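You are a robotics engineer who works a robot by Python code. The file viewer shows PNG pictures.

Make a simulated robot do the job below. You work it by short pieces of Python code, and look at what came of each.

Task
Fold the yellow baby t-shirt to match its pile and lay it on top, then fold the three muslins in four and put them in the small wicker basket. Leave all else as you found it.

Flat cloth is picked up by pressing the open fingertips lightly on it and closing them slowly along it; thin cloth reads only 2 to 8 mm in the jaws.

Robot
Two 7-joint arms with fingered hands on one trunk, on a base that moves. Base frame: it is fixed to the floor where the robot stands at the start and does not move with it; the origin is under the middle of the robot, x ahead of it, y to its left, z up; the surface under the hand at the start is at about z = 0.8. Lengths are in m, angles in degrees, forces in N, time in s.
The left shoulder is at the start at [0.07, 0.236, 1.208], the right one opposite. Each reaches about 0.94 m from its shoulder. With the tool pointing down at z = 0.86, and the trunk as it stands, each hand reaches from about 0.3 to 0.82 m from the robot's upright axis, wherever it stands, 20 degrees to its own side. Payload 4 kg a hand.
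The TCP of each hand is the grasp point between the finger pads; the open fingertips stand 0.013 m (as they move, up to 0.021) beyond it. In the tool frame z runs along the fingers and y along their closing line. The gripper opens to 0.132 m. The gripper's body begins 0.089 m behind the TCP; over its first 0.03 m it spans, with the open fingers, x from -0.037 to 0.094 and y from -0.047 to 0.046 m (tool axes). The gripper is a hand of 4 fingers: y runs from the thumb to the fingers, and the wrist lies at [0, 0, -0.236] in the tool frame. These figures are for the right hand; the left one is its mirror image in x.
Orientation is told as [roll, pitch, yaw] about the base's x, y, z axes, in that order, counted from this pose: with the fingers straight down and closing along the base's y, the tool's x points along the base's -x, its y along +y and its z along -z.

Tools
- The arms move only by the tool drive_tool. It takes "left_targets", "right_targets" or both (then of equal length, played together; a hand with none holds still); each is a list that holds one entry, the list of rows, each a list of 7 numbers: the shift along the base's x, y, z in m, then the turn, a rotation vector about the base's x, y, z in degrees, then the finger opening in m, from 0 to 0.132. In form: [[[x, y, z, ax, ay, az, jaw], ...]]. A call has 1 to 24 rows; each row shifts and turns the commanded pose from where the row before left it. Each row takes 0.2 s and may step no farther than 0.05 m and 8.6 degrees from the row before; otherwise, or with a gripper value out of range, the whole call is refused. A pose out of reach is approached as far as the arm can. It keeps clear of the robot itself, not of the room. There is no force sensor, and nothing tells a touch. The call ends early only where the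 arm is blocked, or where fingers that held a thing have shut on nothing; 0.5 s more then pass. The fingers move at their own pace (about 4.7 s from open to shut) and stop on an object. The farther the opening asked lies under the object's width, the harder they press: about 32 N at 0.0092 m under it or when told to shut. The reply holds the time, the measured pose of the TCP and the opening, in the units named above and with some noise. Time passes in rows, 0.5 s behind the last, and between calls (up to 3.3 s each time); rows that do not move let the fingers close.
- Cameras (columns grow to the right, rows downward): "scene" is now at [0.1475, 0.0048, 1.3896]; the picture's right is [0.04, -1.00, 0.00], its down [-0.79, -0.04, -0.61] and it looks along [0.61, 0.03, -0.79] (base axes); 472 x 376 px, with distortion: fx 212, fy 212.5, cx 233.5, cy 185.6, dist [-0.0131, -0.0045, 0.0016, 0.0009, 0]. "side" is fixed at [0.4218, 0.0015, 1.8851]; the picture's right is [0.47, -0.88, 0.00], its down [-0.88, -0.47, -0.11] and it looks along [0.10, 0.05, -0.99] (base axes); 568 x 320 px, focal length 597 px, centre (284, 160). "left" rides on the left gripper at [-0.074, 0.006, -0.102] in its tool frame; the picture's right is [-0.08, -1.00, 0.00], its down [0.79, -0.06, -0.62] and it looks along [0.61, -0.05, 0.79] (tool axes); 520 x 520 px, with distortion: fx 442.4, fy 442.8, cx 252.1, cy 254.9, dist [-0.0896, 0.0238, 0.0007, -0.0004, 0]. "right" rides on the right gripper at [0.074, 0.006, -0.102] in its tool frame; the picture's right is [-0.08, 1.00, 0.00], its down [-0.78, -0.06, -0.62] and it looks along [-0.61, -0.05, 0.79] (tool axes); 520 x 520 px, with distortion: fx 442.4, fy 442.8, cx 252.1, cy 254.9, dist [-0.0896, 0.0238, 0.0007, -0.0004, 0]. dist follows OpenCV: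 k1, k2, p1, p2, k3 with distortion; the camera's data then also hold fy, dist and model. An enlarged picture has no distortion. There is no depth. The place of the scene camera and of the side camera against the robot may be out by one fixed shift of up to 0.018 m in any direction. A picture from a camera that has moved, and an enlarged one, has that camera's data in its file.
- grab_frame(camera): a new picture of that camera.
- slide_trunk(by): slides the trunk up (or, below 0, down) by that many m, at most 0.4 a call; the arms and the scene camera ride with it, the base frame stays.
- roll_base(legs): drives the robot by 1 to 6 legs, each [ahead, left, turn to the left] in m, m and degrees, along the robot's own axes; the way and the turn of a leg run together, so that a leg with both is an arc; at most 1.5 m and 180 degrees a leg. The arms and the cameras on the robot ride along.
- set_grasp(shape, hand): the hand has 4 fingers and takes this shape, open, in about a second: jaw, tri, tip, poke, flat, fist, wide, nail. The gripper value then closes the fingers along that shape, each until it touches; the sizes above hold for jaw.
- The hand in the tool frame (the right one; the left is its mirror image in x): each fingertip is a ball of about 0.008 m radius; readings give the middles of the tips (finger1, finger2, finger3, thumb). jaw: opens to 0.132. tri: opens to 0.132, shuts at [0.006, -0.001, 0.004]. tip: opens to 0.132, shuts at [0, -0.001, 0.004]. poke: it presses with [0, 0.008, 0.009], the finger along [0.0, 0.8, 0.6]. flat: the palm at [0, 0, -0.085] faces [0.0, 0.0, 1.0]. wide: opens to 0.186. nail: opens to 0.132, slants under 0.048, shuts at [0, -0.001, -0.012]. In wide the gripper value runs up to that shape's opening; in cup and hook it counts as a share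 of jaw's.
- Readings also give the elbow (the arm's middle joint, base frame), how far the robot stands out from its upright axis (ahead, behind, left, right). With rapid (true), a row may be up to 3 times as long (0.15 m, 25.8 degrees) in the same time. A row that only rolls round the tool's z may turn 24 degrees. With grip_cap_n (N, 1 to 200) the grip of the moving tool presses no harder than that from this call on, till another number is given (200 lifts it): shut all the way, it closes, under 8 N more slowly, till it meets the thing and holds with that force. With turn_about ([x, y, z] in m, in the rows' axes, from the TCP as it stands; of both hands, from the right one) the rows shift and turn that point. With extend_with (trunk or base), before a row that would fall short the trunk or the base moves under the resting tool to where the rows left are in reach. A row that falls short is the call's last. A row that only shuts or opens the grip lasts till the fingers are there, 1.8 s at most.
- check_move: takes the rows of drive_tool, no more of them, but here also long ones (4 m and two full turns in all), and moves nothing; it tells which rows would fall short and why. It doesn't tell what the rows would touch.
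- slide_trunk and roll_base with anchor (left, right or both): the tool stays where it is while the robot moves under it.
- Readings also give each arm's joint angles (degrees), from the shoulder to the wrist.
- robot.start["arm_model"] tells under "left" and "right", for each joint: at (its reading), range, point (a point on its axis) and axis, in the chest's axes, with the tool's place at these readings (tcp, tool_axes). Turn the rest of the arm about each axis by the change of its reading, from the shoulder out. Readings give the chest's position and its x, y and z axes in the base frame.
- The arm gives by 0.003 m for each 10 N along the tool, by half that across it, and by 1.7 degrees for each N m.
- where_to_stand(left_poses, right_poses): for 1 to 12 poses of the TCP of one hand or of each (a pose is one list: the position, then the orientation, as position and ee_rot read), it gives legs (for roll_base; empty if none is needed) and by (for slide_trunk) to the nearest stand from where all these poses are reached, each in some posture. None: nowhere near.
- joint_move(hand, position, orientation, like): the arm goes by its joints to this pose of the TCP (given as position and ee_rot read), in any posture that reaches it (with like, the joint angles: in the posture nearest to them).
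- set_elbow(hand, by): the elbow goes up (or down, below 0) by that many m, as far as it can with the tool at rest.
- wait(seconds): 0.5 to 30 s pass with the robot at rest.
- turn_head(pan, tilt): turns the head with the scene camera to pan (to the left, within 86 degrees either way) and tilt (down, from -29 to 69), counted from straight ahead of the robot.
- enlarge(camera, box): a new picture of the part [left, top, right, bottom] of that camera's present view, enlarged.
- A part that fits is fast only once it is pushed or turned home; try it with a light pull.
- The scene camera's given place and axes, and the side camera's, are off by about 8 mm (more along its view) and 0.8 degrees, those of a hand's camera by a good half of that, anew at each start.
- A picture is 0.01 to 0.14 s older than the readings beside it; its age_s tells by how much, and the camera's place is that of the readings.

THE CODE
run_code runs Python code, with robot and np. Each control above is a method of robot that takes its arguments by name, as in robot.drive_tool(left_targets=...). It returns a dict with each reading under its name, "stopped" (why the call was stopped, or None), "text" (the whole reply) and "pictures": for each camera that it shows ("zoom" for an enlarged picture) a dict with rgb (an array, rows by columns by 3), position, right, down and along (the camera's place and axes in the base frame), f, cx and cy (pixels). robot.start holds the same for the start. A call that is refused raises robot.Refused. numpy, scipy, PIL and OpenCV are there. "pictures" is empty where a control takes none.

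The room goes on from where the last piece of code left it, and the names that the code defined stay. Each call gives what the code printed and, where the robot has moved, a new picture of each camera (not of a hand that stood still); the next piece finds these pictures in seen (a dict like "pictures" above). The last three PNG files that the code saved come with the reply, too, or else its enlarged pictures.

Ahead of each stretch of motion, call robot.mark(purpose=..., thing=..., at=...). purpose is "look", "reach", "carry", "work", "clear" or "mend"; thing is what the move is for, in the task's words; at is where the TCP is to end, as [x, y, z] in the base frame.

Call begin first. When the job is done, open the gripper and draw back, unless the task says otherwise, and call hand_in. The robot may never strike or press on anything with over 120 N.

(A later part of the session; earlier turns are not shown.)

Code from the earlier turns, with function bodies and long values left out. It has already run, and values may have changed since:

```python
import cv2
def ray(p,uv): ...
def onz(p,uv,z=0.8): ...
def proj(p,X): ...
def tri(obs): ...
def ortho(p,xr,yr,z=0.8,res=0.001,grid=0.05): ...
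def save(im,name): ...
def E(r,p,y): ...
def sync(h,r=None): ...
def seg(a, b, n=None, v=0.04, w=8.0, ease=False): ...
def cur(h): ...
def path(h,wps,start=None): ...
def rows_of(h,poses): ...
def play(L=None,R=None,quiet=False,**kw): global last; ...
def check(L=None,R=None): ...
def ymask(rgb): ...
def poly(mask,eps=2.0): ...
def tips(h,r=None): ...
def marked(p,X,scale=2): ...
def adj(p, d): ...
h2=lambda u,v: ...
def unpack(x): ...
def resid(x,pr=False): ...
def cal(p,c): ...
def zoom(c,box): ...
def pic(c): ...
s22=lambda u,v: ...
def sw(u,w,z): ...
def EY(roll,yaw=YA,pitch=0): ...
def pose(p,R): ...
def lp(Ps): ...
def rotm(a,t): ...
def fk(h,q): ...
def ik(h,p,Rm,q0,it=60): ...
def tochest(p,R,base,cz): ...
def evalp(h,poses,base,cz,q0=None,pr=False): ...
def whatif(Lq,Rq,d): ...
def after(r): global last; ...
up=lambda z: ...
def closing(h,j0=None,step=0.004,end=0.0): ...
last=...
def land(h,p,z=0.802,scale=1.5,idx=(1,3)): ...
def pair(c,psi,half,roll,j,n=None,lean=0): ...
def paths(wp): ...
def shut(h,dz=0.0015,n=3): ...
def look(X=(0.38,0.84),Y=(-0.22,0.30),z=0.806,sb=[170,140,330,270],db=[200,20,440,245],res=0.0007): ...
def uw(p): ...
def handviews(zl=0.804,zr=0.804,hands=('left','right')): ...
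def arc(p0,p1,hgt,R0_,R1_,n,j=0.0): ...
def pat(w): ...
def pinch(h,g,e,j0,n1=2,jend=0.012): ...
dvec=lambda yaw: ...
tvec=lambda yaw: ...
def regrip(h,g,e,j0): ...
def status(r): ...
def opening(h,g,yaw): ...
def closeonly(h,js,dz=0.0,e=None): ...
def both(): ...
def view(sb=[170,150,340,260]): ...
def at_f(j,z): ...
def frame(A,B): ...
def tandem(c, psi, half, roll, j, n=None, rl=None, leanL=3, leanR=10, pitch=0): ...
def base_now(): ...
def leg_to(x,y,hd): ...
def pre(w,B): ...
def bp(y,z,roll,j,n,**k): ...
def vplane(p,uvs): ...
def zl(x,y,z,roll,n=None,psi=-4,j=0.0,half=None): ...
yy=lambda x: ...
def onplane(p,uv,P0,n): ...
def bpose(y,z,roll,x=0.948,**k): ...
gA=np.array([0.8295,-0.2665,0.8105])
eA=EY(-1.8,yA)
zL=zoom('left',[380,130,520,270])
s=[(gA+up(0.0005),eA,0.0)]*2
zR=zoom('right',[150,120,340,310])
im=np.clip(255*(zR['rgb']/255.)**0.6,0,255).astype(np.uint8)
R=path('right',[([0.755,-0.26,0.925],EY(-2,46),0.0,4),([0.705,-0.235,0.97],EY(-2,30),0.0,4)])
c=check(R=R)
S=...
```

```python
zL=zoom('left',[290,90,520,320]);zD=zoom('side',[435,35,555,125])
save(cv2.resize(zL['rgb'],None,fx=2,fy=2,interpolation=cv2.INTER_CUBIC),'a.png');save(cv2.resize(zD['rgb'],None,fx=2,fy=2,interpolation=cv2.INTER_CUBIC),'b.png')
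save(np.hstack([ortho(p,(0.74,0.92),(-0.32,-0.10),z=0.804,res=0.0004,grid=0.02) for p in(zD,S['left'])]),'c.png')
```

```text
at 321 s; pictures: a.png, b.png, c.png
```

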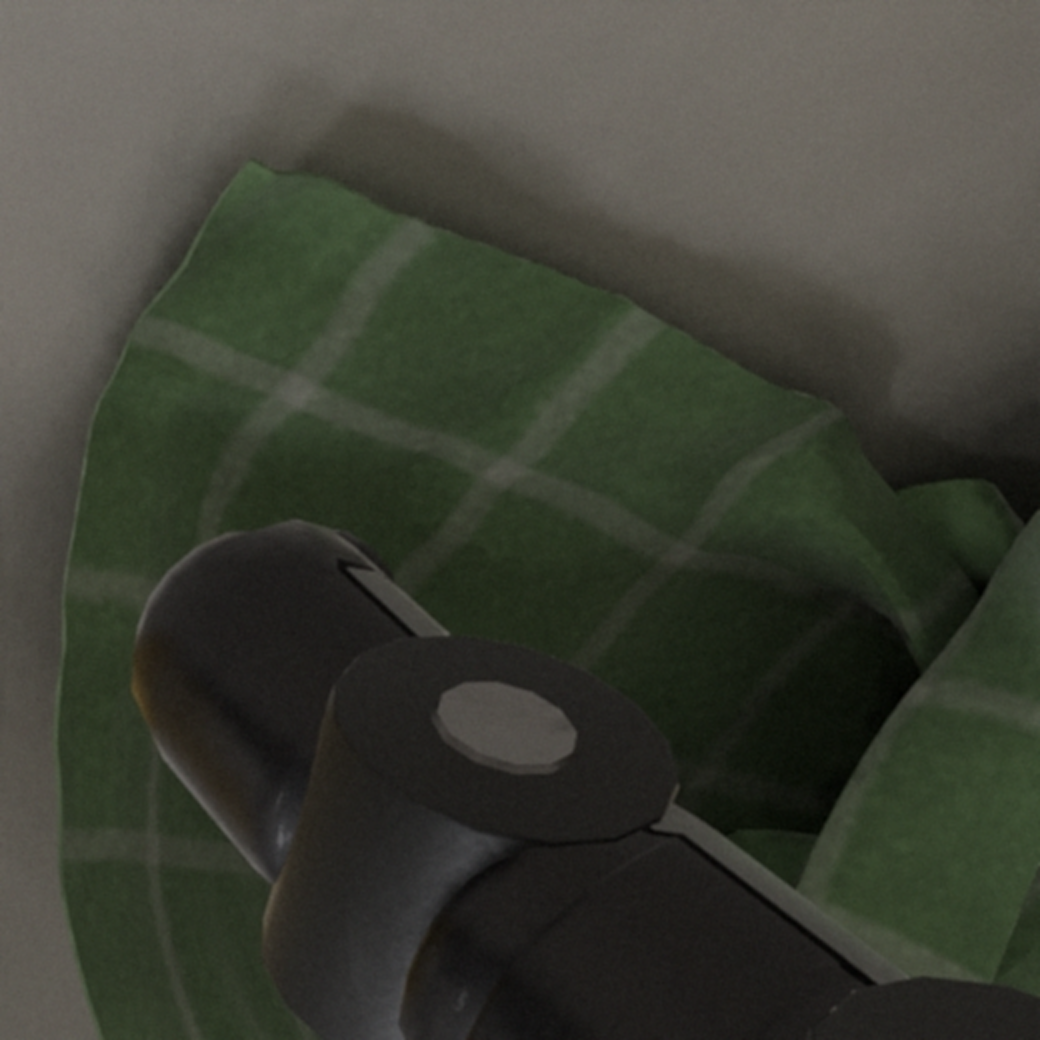

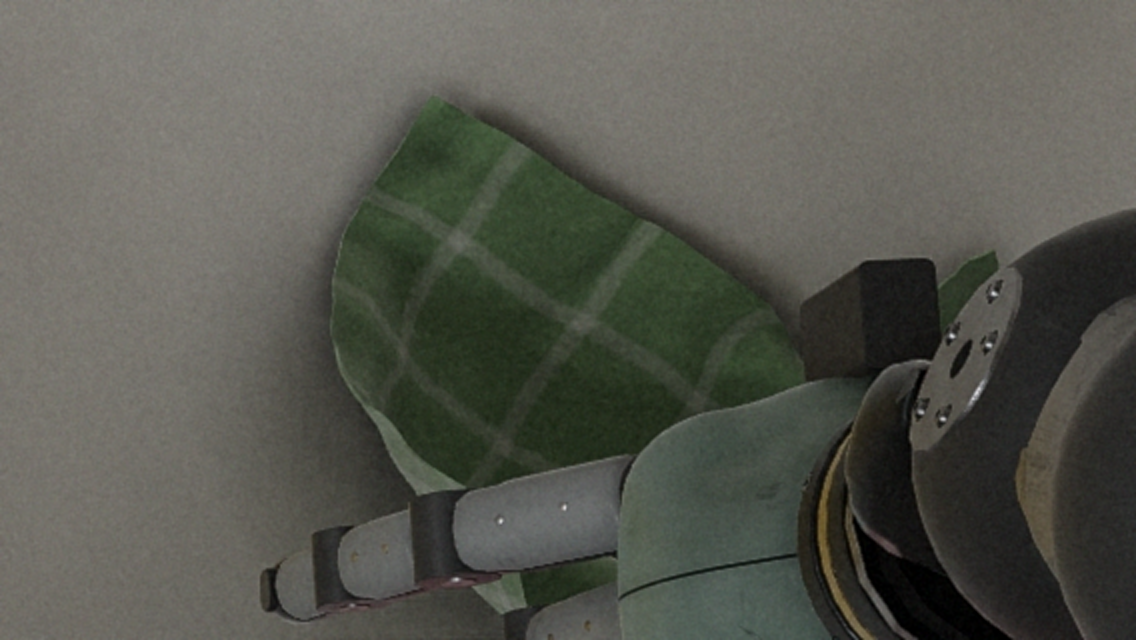

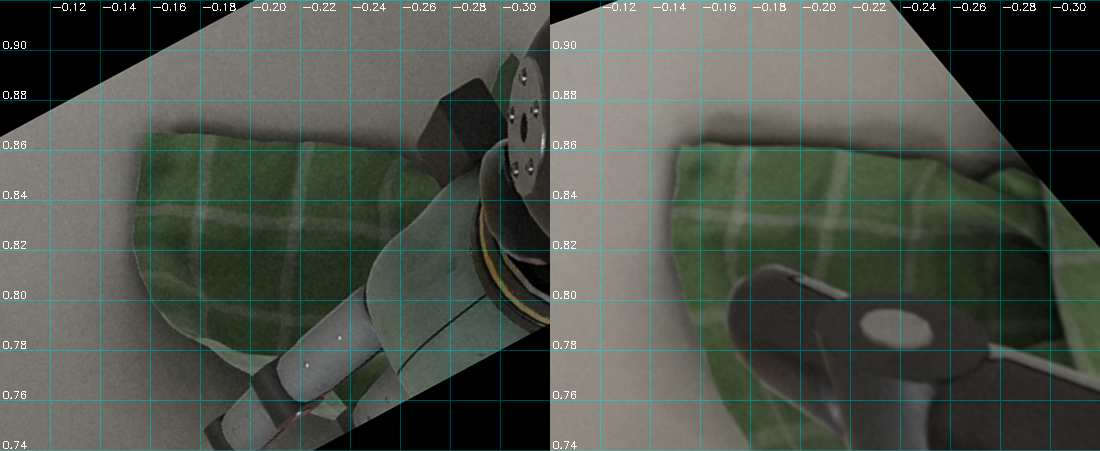

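```python
gB=np.array([0.843,-0.184,0.8105]);eB=EY(-1.0,-3,2)
robot.mark(purpose='reach',thing='green muslin',at=list(gB.round(3)))
L=path('left',[(gB+np.array([0.008,0.02,0.075]),EY(-1,0,2),0.042,4),(gB+up(0.028),eB,0.042,2)])
c=check(L=L)
if 'every row' in c['text']:
    r=play(L=L)
    S=handviews(0.804,0.804)
```

```text
every row is in reach
left fingertips at the last pose, as now bent (base frame): [[0.873, -0.084, 0.848], [0.845, -0.157, 0.833], [0.827, -0.082, 0.849], [0.842, -0.215, 0.836]]
left pos [0.844, -0.1851, 0.8379] rot [-0.8, 1.9, -3.1] w 0.0418 err [ 0.001  -0.0011 -0.0006] tip bottoms [0.8388 0.8246 0.841  0.8244]
right pos [0.7064, -0.237, 0.9701] rot [-1.8, 0.2, 29.9] w 0.0078 err [ 0.0014 -0.002   0.0001] tip bottoms [0.9557 0.9588 0.9561 0.9592]
t 323.1 stopped None base [0.2551, -0.1927, 0.1] chest [0.2583, -0.1936, 1.2102]
at 323 s; pictures: scene, left, side, c.png
```

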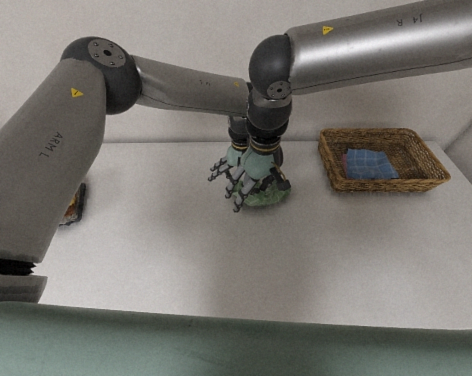

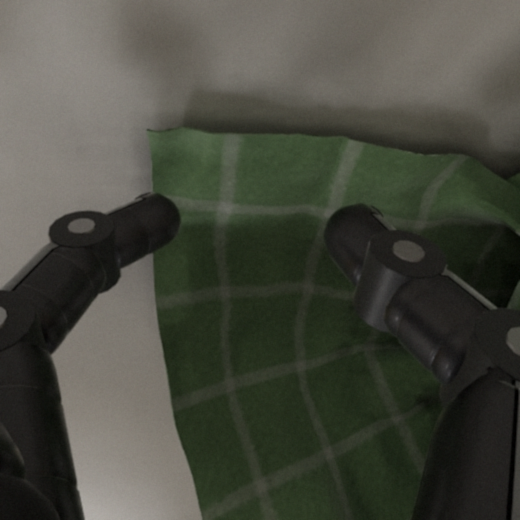

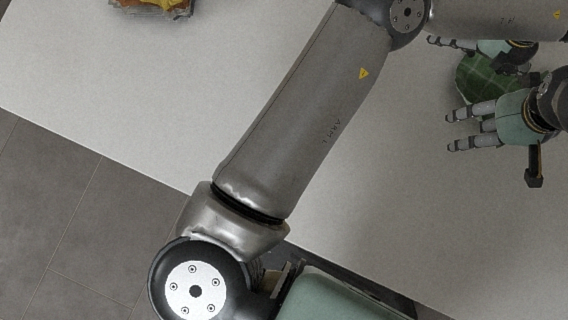

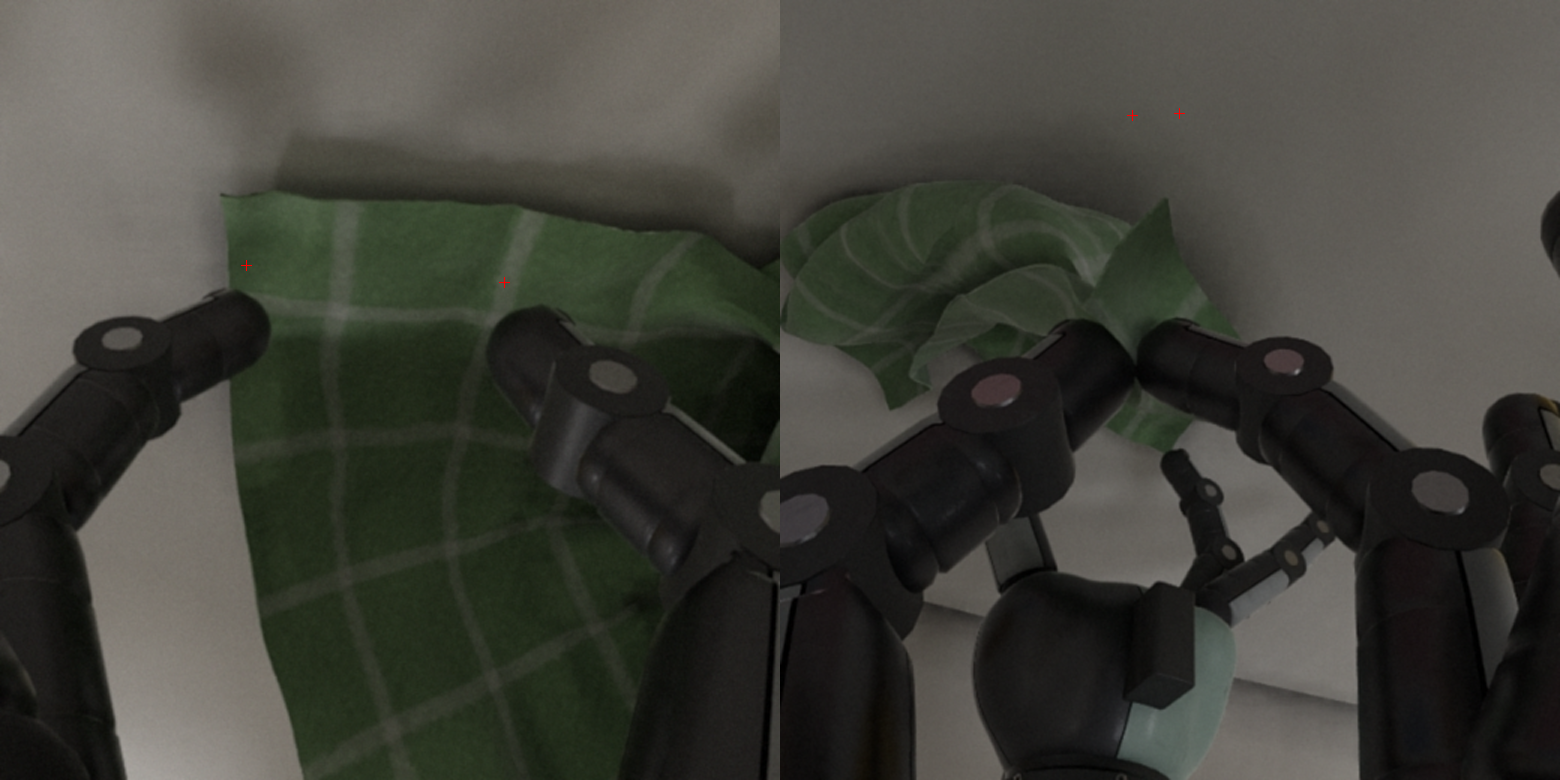

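```python
gB=np.array([0.8425,-0.1835,0.8105]);dB=dvec(-3);eB=EY(-1.2,-3,1)
L=path('left',[(gB+up(0.005),eB,0.042,2),(gB,eB,0.042,2)])+[(gB+0.0007*(k+1)*dB,eB,j) for k,j in enumerate((0.038,0.034,0.030,0.026,0.022,0.018))]
r=play(L=L)
S=both()
```

```text
left pos [0.8438, -0.189, 0.8121] rot [-1.2, 0.9, -3.0] w 0.0156 err [ 0.0015 -0.0013  0.0016] tip bottoms [0.8064 0.7993 0.8128 0.8004]
right pos [0.706, -0.2362, 0.9697] rot [-1.8, 0.2, 29.9] w 0.0078 err [ 0.001  -0.0012 -0.0003] tip bottoms [0.9553 0.9584 0.9557 0.9588]
t 327.6 stopped None base [0.2551, -0.1927, 0.1] chest [0.2579, -0.1936, 1.2103]
at 328 s; pictures: scene, left, side, c.png
```

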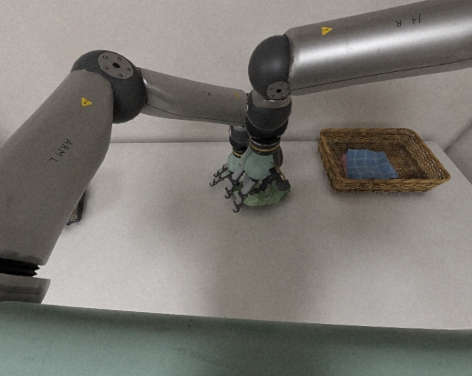

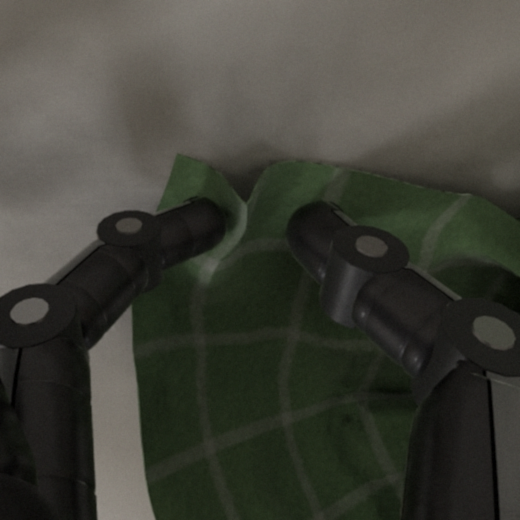

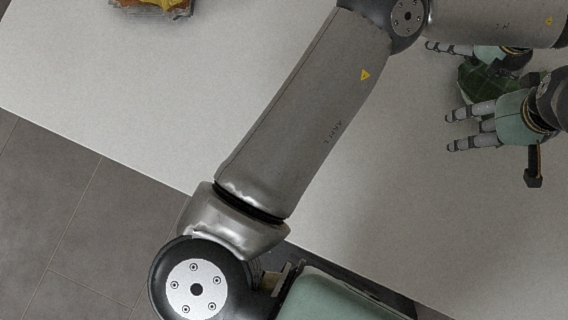

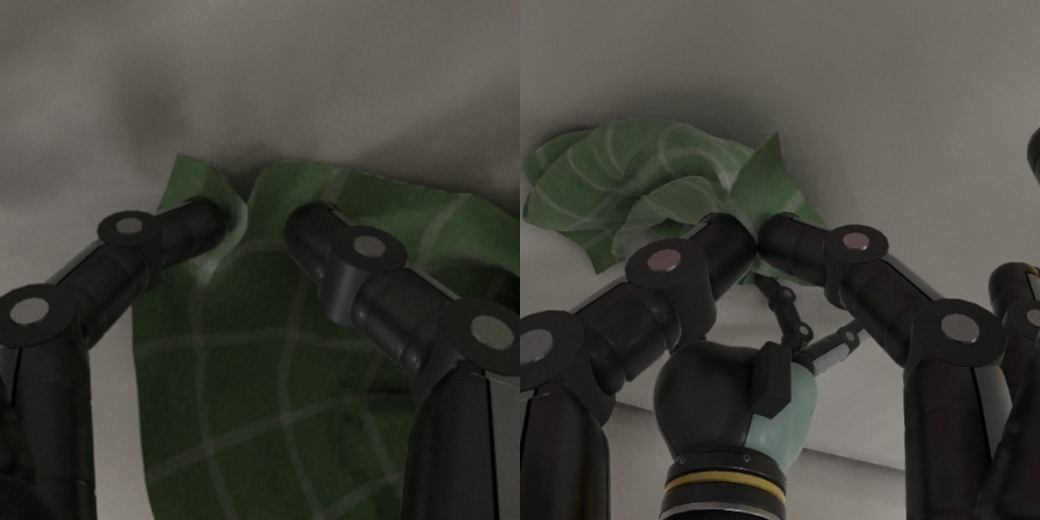

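```python
p,e,_=cur('left')
w1=pair([0.765,-0.205,0.985],-66,0.11,-2,0.0,5)
robot.mark(purpose='work',thing='green muslin',at=list(w1[0][0].round(3)))
L=[(p,e,0.014),(p,e,0.011),(p+up(0.001),e,0.0),(p+up(0.002),e,0.0)]
L+=path('left',[(p+up(0.02),e,0.0,2),w1[0]],start=L[-1])
R=[cur('right')]*6+path('right',[w1[1]])
print(len(L),len(R),w1[0][0],w1[1][0])
c=check(L=L,R=R)
if 'every row' in c['text']:
    r=play(L=L,R=R)
    S=both();a=view([180,110,330,240])
```

```text
11 11 [ 0.8655 -0.1603  0.985 ] [ 0.6645 -0.2497  0.985 ]
every row is in reach
left fingertips at the last pose, as now bent (base frame): [[0.848, -0.063, 0.988], [0.861, -0.148, 0.979], [0.804, -0.076, 0.993], [0.874, -0.179, 0.981]]
right fingertips at the last pose, as now bent (base frame): [[0.613, -0.189, 0.979], [0.663, -0.244, 0.982], [0.655, -0.17, 0.978], [0.67, -0.261, 0.983]]
left pos [0.8667, -0.1614, 0.9853] rot [-1.9, -0.2, 23.9] w 0.0061 err [ 0.0012 -0.0011  0.0003] tip bottoms [0.9707 0.974  0.9699 0.9724]
right pos [0.6661, -0.2505, 0.9851] rot [-1.8, 0.0, 23.9] w 0.0078 err [ 0.0016 -0.0008  0.0001] tip bottoms [0.9707 0.9738 0.9711 0.9742]
t 330.9 stopped None base [0.255, -0.1927, 0.1] chest [0.2581, -0.1936, 1.2087]
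at 332 s; pictures: scene, right, left, side, c.png, a.png
```

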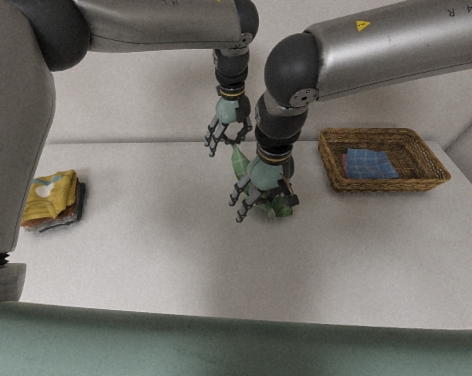

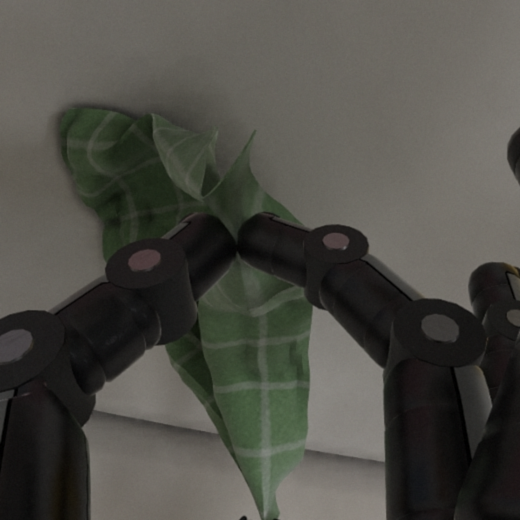

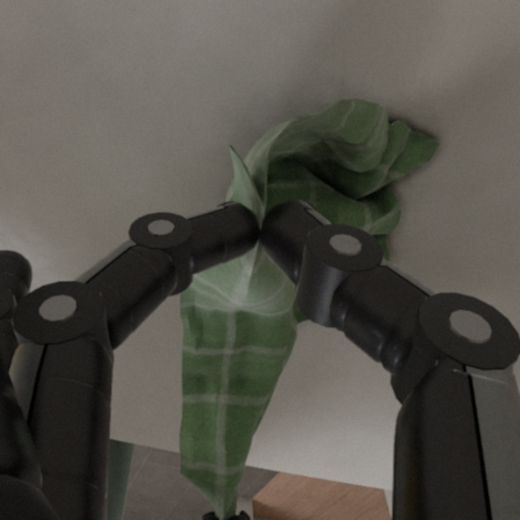

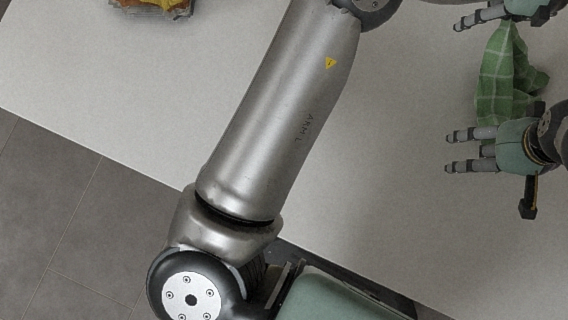

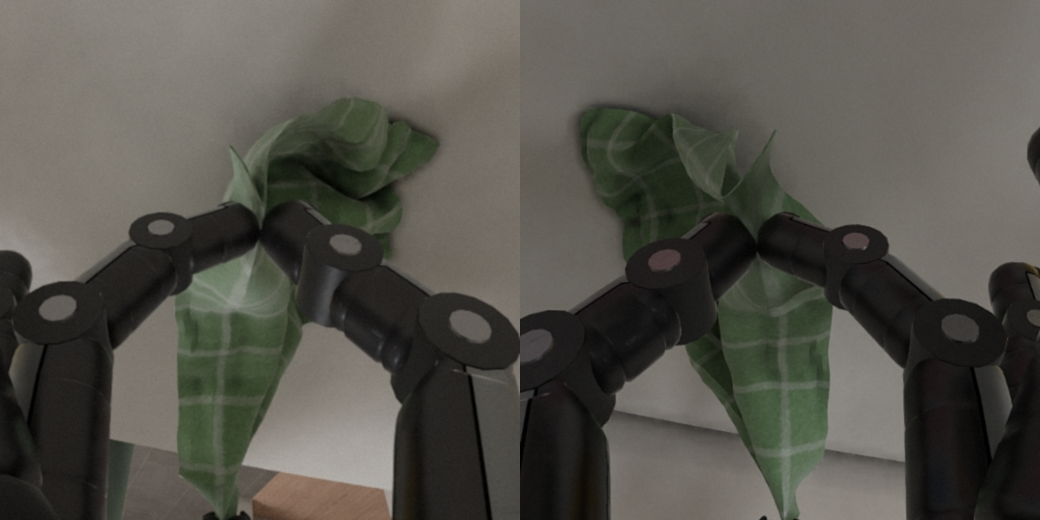

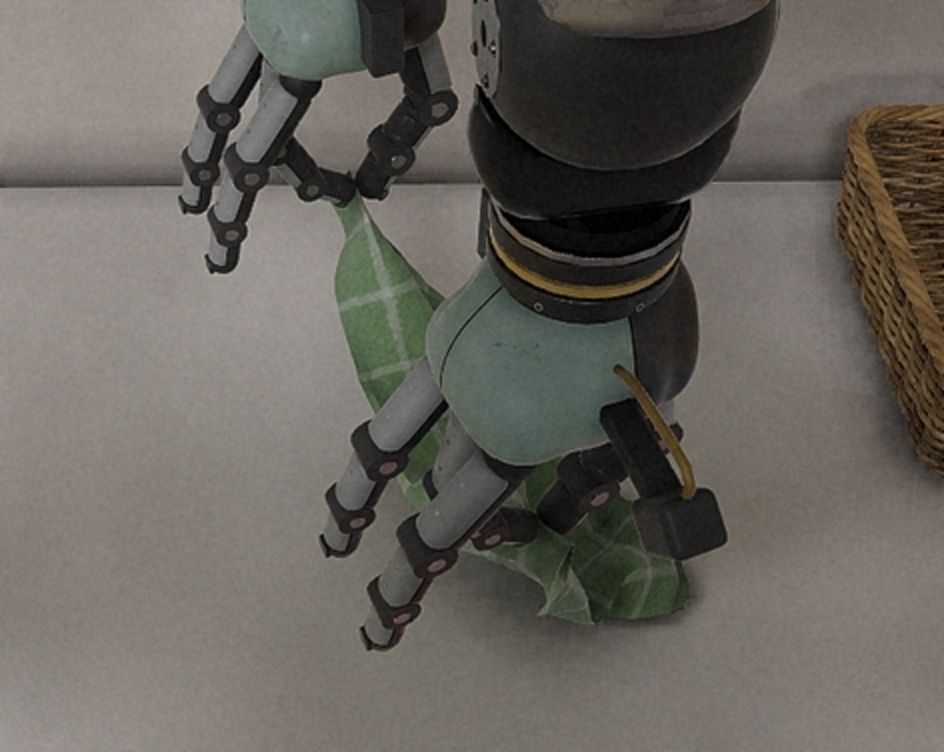

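```python
wp=[pair([0.725,-0.20,1.07],-35,0.122,-6,0.0,5),pair([0.668,-0.195,1.11],0,0.128,-10,0.0,6)]
robot.mark(purpose='work',thing='green muslin',at=list(wp[-1][0][0].round(3)))
L,R=paths(wp)
c=check(L=L,R=R)
if 'every row' in c['text']:
    r=play(L=L,R=R)
    S=both();a=view([150,120,340,270])
```

```text
every row is in reach
left fingertips at the last pose, as now bent (base frame): [[0.593, -0.045, 1.093], [0.663, -0.068, 1.106], [0.594, -0.091, 1.093], [0.68, -0.068, 1.109]]
right fingertips at the last pose, as now bent (base frame): [[0.593, -0.346, 1.093], [0.663, -0.323, 1.106], [0.593, -0.3, 1.093], [0.681, -0.323, 1.11]]
left pos [0.6686, -0.0683, 1.1105] rot [-10.2, -0.1, 90.1] w 0.0061 err [ 0.0006 -0.0013  0.0005] tip bottoms [1.0846 1.0984 1.084  1.0992]
right pos [0.6695, -0.3228, 1.1106] rot [-10.2, 0.1, 89.9] w 0.0078 err [0.0015 0.0002 0.0006] tip bottoms [1.0849 1.0984 1.0852 1.0999]
t 334.5 stopped None base [0.255, -0.1927, 0.1] chest [0.2562, -0.1933, 1.2091]
at 337 s; pictures: scene, right, left, side, c.png, a.png
```

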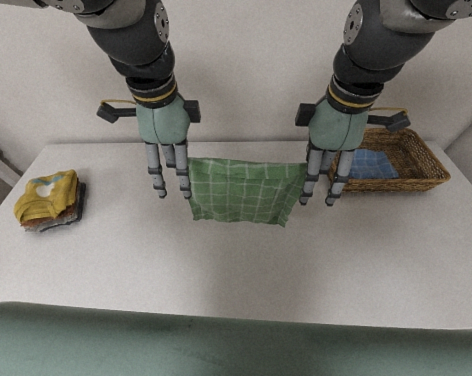

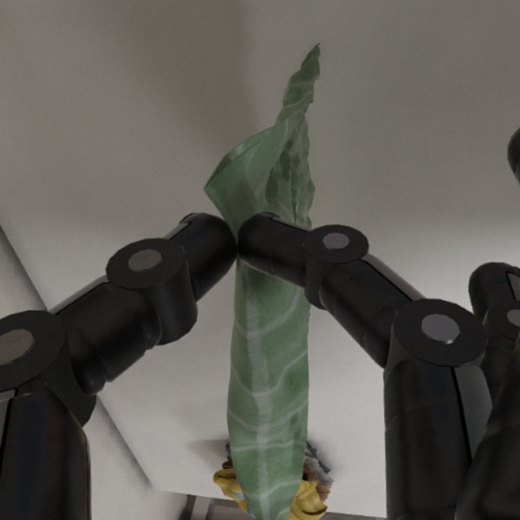

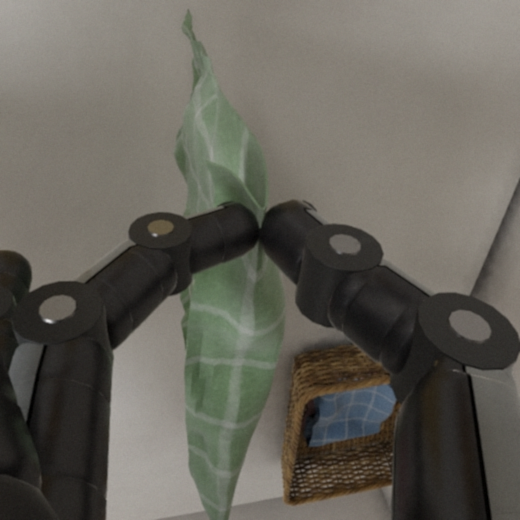

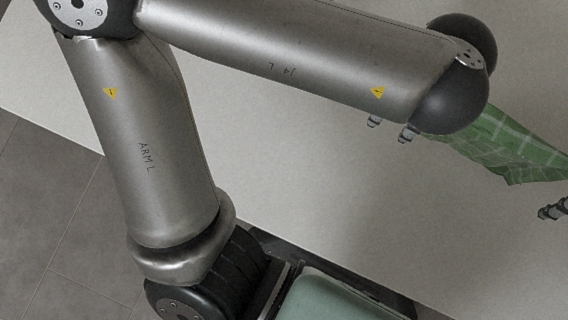

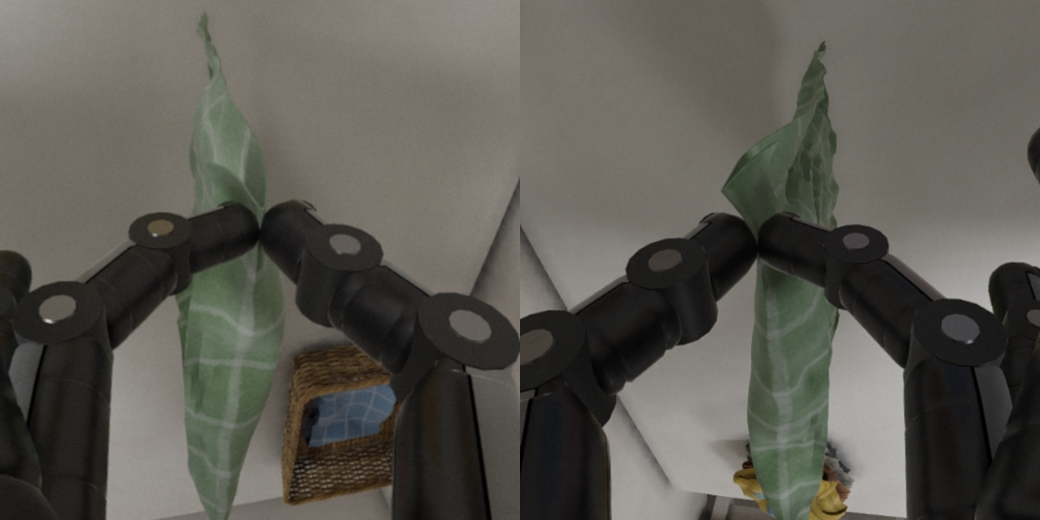

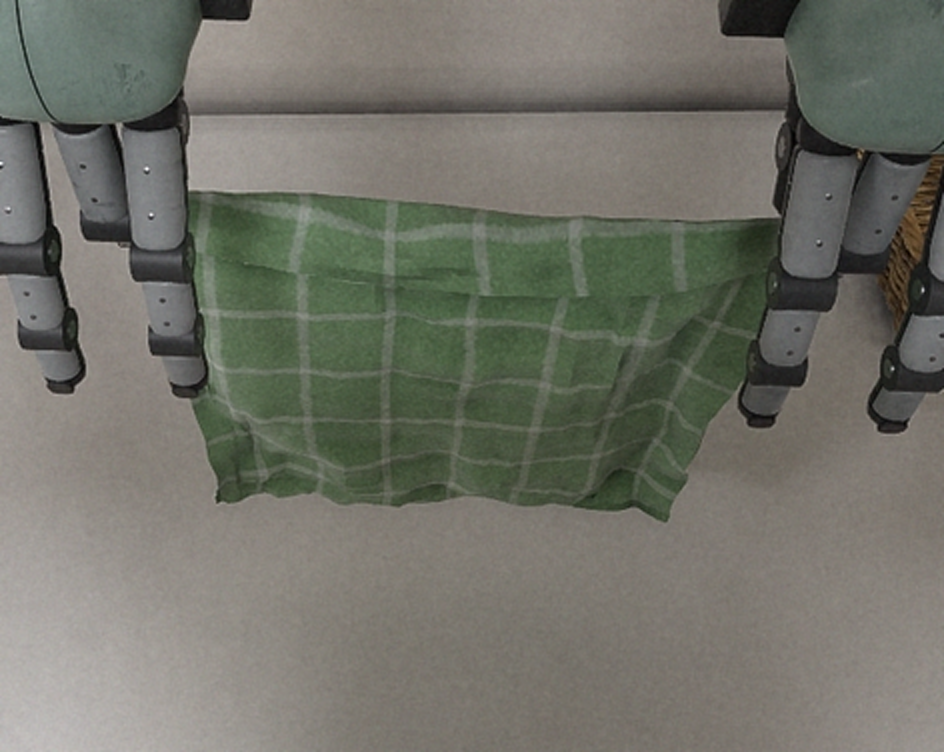

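```python
HG=0.129
zg=lambda x,z,roll,n:pair([x,-0.195,z],0,HG,roll,0.0,n)
wp=[zg(0.672,1.10,-10,1),zg(0.722,1.05,-8,3),zg(0.832,0.935,-4,6),zg(0.822,0.94,-4,1)]
robot.mark(purpose='work',thing='green muslin',at=list(wp[-1][0][0].round(3)))
L,R=paths(wp)
c=check(L=L,R=R)
if 'every row' in c['text']:
    r=play(L=L,R=R)
    S=both();a=view([165,130,325,260])
```

```text
every row is in reach
left fingertips at the last pose, as now bent (base frame): [[0.745, -0.044, 0.93], [0.817, -0.067, 0.936], [0.746, -0.09, 0.93], [0.834, -0.067, 0.937]]
right fingertips at the last pose, as now bent (base frame): [[0.746, -0.347, 0.931], [0.817, -0.324, 0.936], [0.746, -0.301, 0.93], [0.833, -0.324, 0.938]]
left pos [0.8229, -0.0676, 0.9398] rot [-4.1, -0.2, 90.1] w 0.0061 err [ 0.0009 -0.0016 -0.0002] tip bottoms [0.9222 0.9283 0.9214 0.9273]
right pos [0.8241, -0.3242, 0.9396] rot [-3.9, -0.1, 90.0] w 0.0078 err [ 0.0021 -0.0002 -0.0004] tip bottoms [0.9223 0.9281 0.9228 0.9278]
t 339.8 stopped None base [0.2549, -0.1927, 0.1] chest [0.2583, -0.1933, 1.2089]
at 341 s; pictures: scene, right, left, side, c.png, a.png
```

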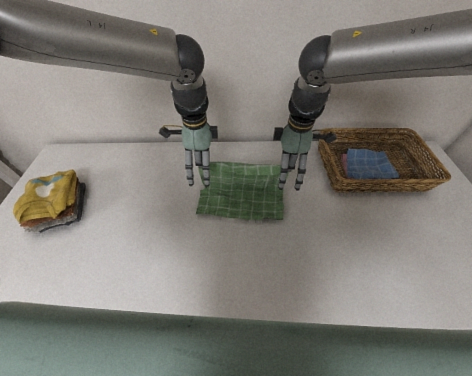

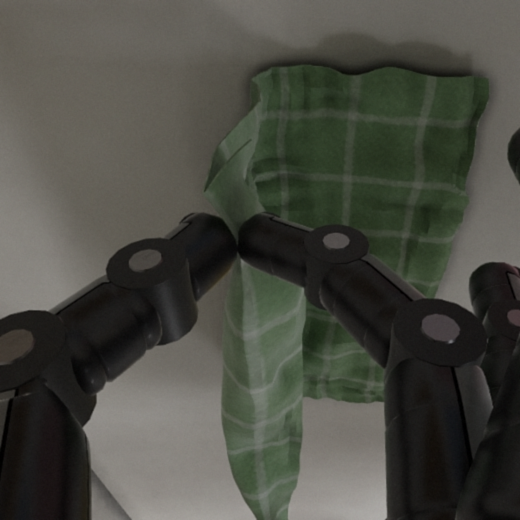

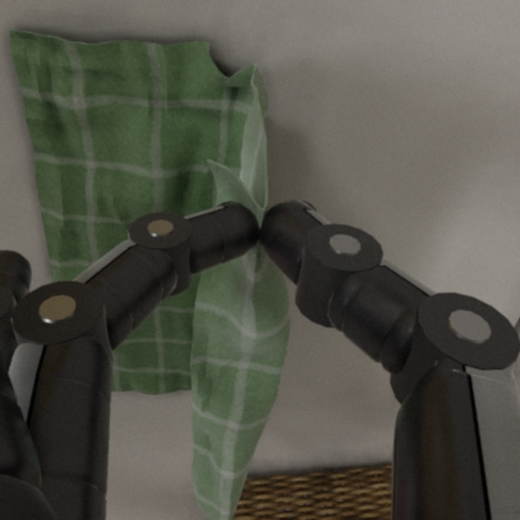

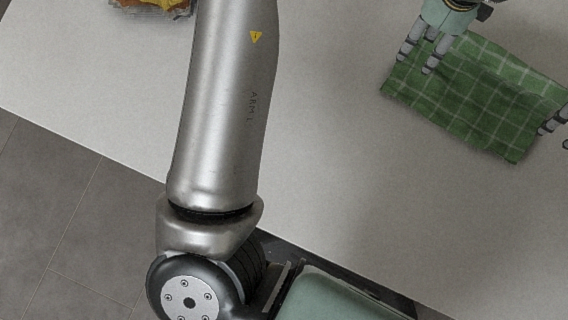

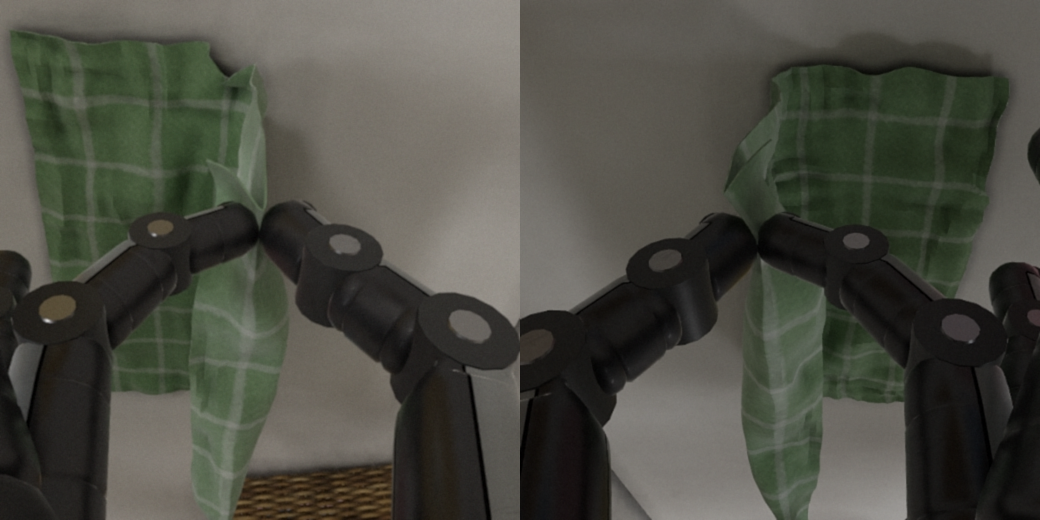

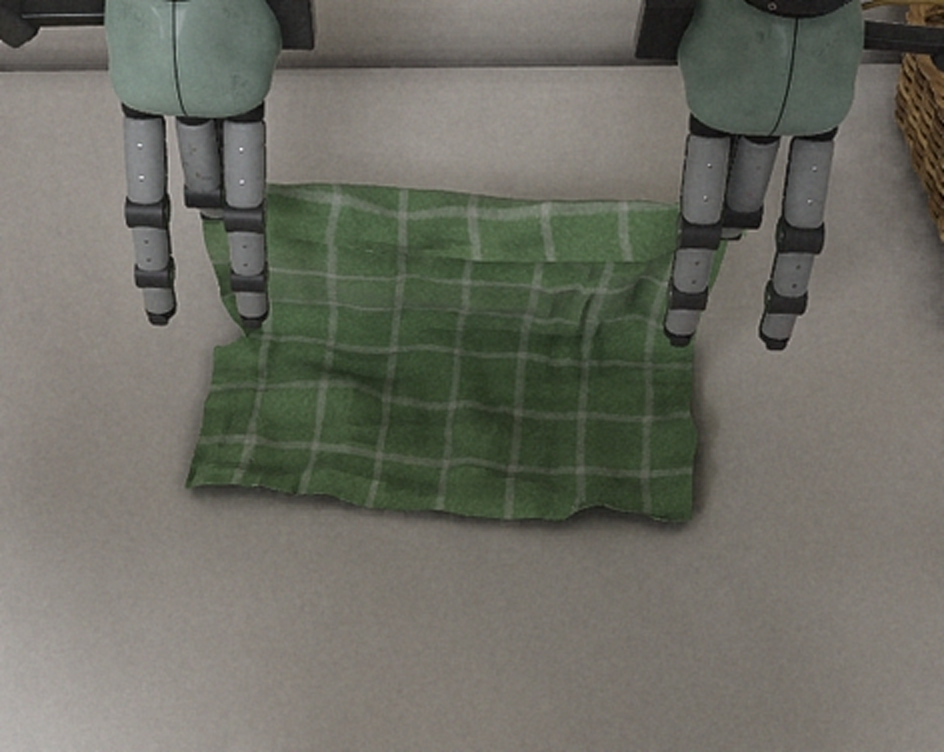

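```python
NLs=onz(a,h2(186,487),0.804);NRs=onz(a,h2(692,521),0.804)
NL=onz(S['left'],(10,30),0.804);NR=onz(S['right'],(488,77),0.804)
print(NLs,NRs,NL,NR,np.linalg.norm(NL-NR),frame(NL,NR)[0],frame(NLs,NRs)[0])
zD=zoom('side',[370,20,567,180])
save(np.hstack([ortho(p,(0.64,0.86),(-0.38,-0.01),z=0.804,res=0.0006) for p in(zD,a)]),'a.png')
zR=zoom('right',[170,100,330,260]);zL=zoom('left',[170,100,330,260])
save(np.hstack([zL['rgb'],zR['rgb']]),'b.png')
```

```text
[ 0.718  -0.0438  0.804 ] [ 0.7112 -0.3244  0.804 ] [ 0.7129 -0.0422  0.804 ] [ 0.7061 -0.3263  0.804 ] 0.2842367392805 -1.3729307731450284 -1.3997149105834097
at 341 s; pictures: a.png, b.png
```

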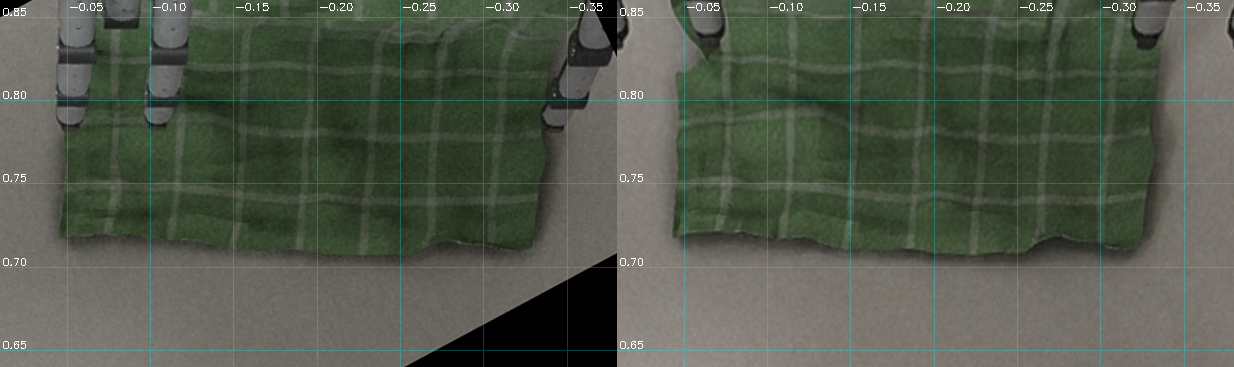

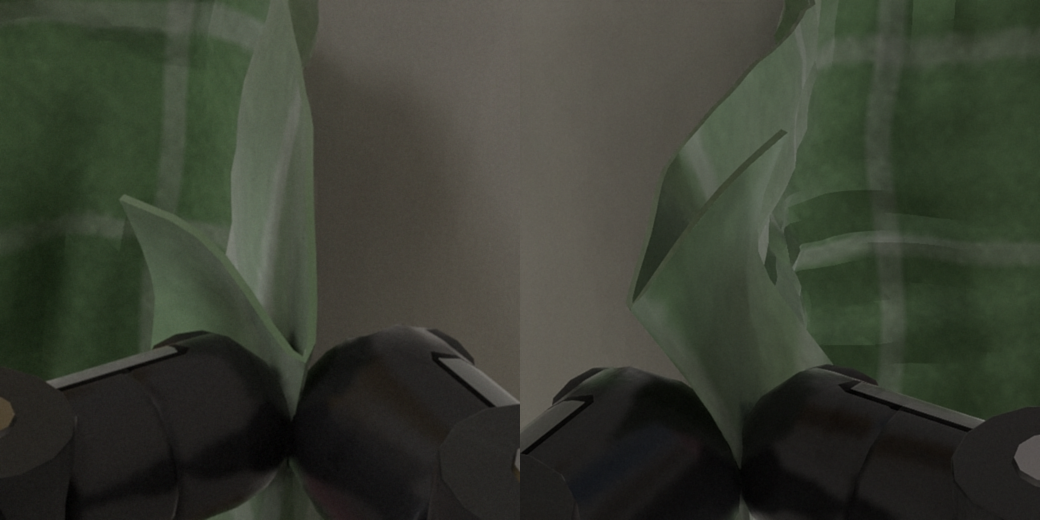

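```python
psi,u,v=frame(NL,NR)
c0=(NL+NR)/2+0.024*u+0.002*v;c0[2]=0
robot.mark(purpose='work',thing='green muslin',at=list((c0+HG*v+up(0.834)).round(3)))
wp=[pair(c0+0.055*u-0.004*v+up(0.905),psi,HG,-3,0,3),pair(c0+0.010*u+up(0.862),psi,HG,-2,0,3),pair(c0-0.004*u+up(0.834),psi,HG,-1,0,3)]
L,R=paths(wp)
c=check(L=L,R=R)
if 'every row' in c['text']:
    r=play(L=L,R=R)
    S=both();a=view([175,150,315,250])
```

```text
every row is in reach
left fingertips at the last pose, as now bent (base frame): [[0.656, -0.03, 0.828], [0.727, -0.055, 0.831], [0.656, -0.076, 0.828], [0.744, -0.055, 0.831]]
right fingertips at the last pose, as now bent (base frame): [[0.649, -0.333, 0.829], [0.722, -0.312, 0.831], [0.65, -0.287, 0.828], [0.738, -0.312, 0.832]]
left pos [0.7328, -0.0548, 0.8338] rot [-1.3, -0.1, 88.7] w 0.0061 err [ 0.0001 -0.001  -0.0002] tip bottoms [0.82   0.8226 0.8192 0.8207]
right pos [0.7275, -0.3123, 0.8337] rot [-0.7, 0.0, 88.7] w 0.0078 err [ 0.001  -0.0006 -0.0003] tip bottoms [0.8207 0.8225 0.8212 0.8213]
t 342.8 stopped None base [0.2551, -0.1927, 0.1] chest [0.2585, -0.1929, 1.2082]
at 343 s; pictures: scene, right, left, side, c.png, a.png
```

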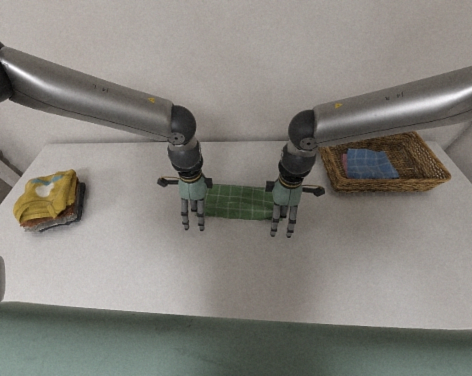

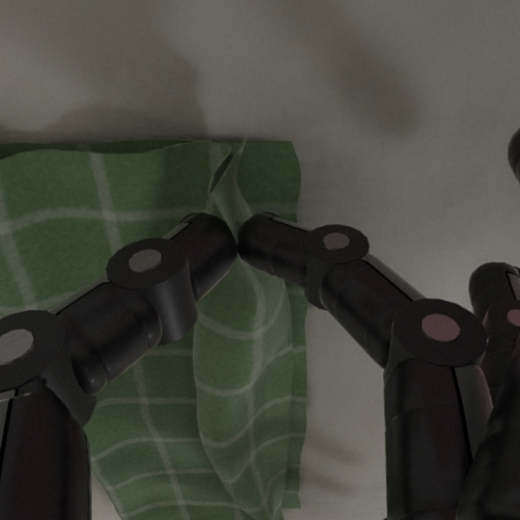

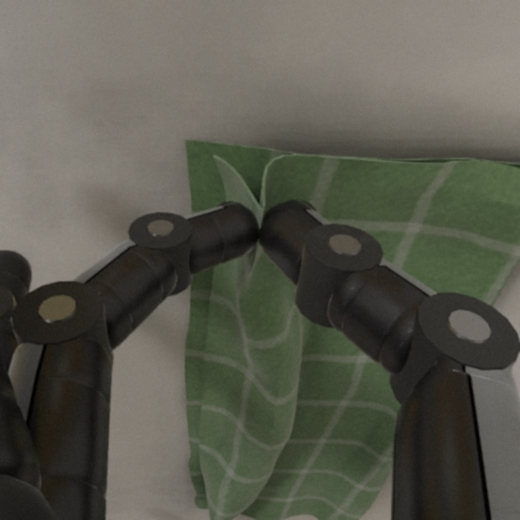

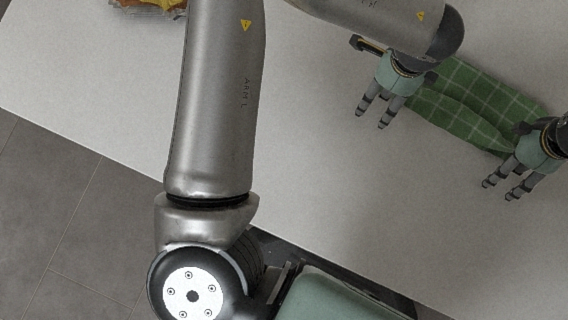

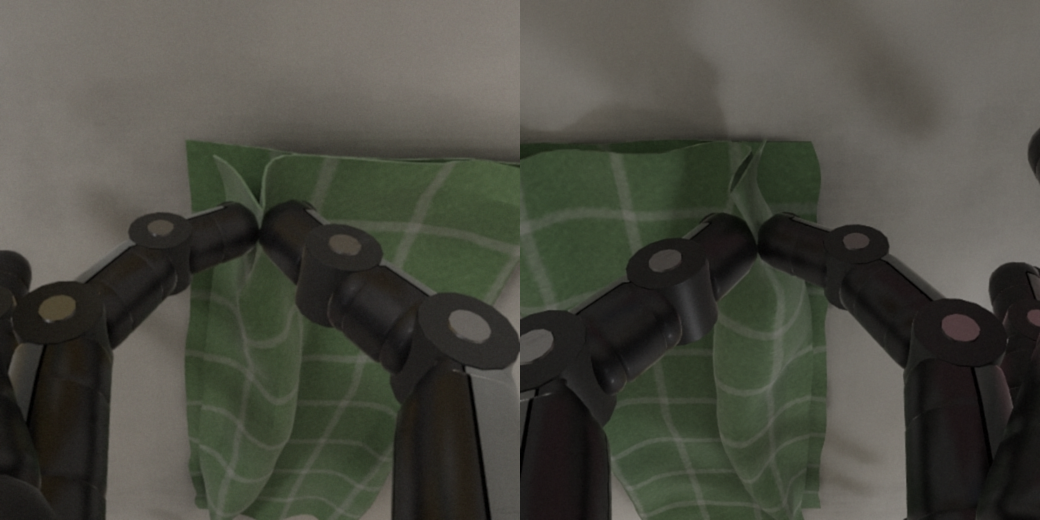

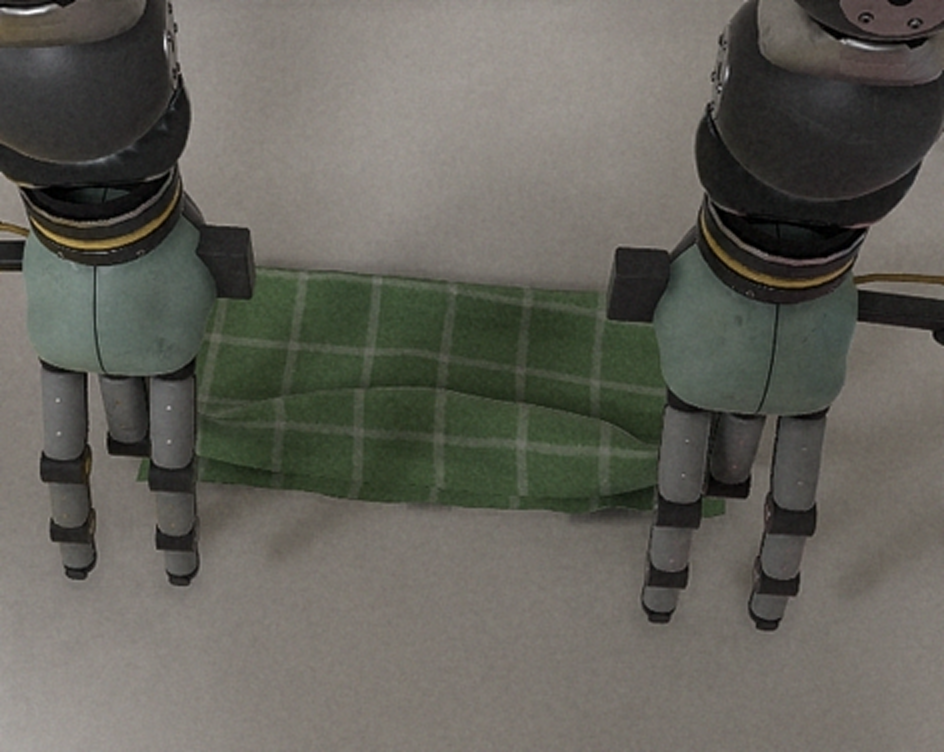

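```python
zD=zoom('side',[390,30,567,180])
save(np.hstack([ortho(p,(0.66,0.90),(-0.38,-0.01),z=0.808,res=0.0005,grid=0.02) for p in(zD,a)]),'a.png')
save(cv2.resize(zD['rgb'],None,fx=2,fy=2,interpolation=cv2.INTER_CUBIC),'b.png')
print(onz(S['left'],(187,140),0.804),onz(S['right'],(293,141),0.804))
```

```text
[ 0.7125 -0.0373  0.804 ] [ 0.7088 -0.3285  0.804 ]
at 343 s; pictures: a.png, b.png
```

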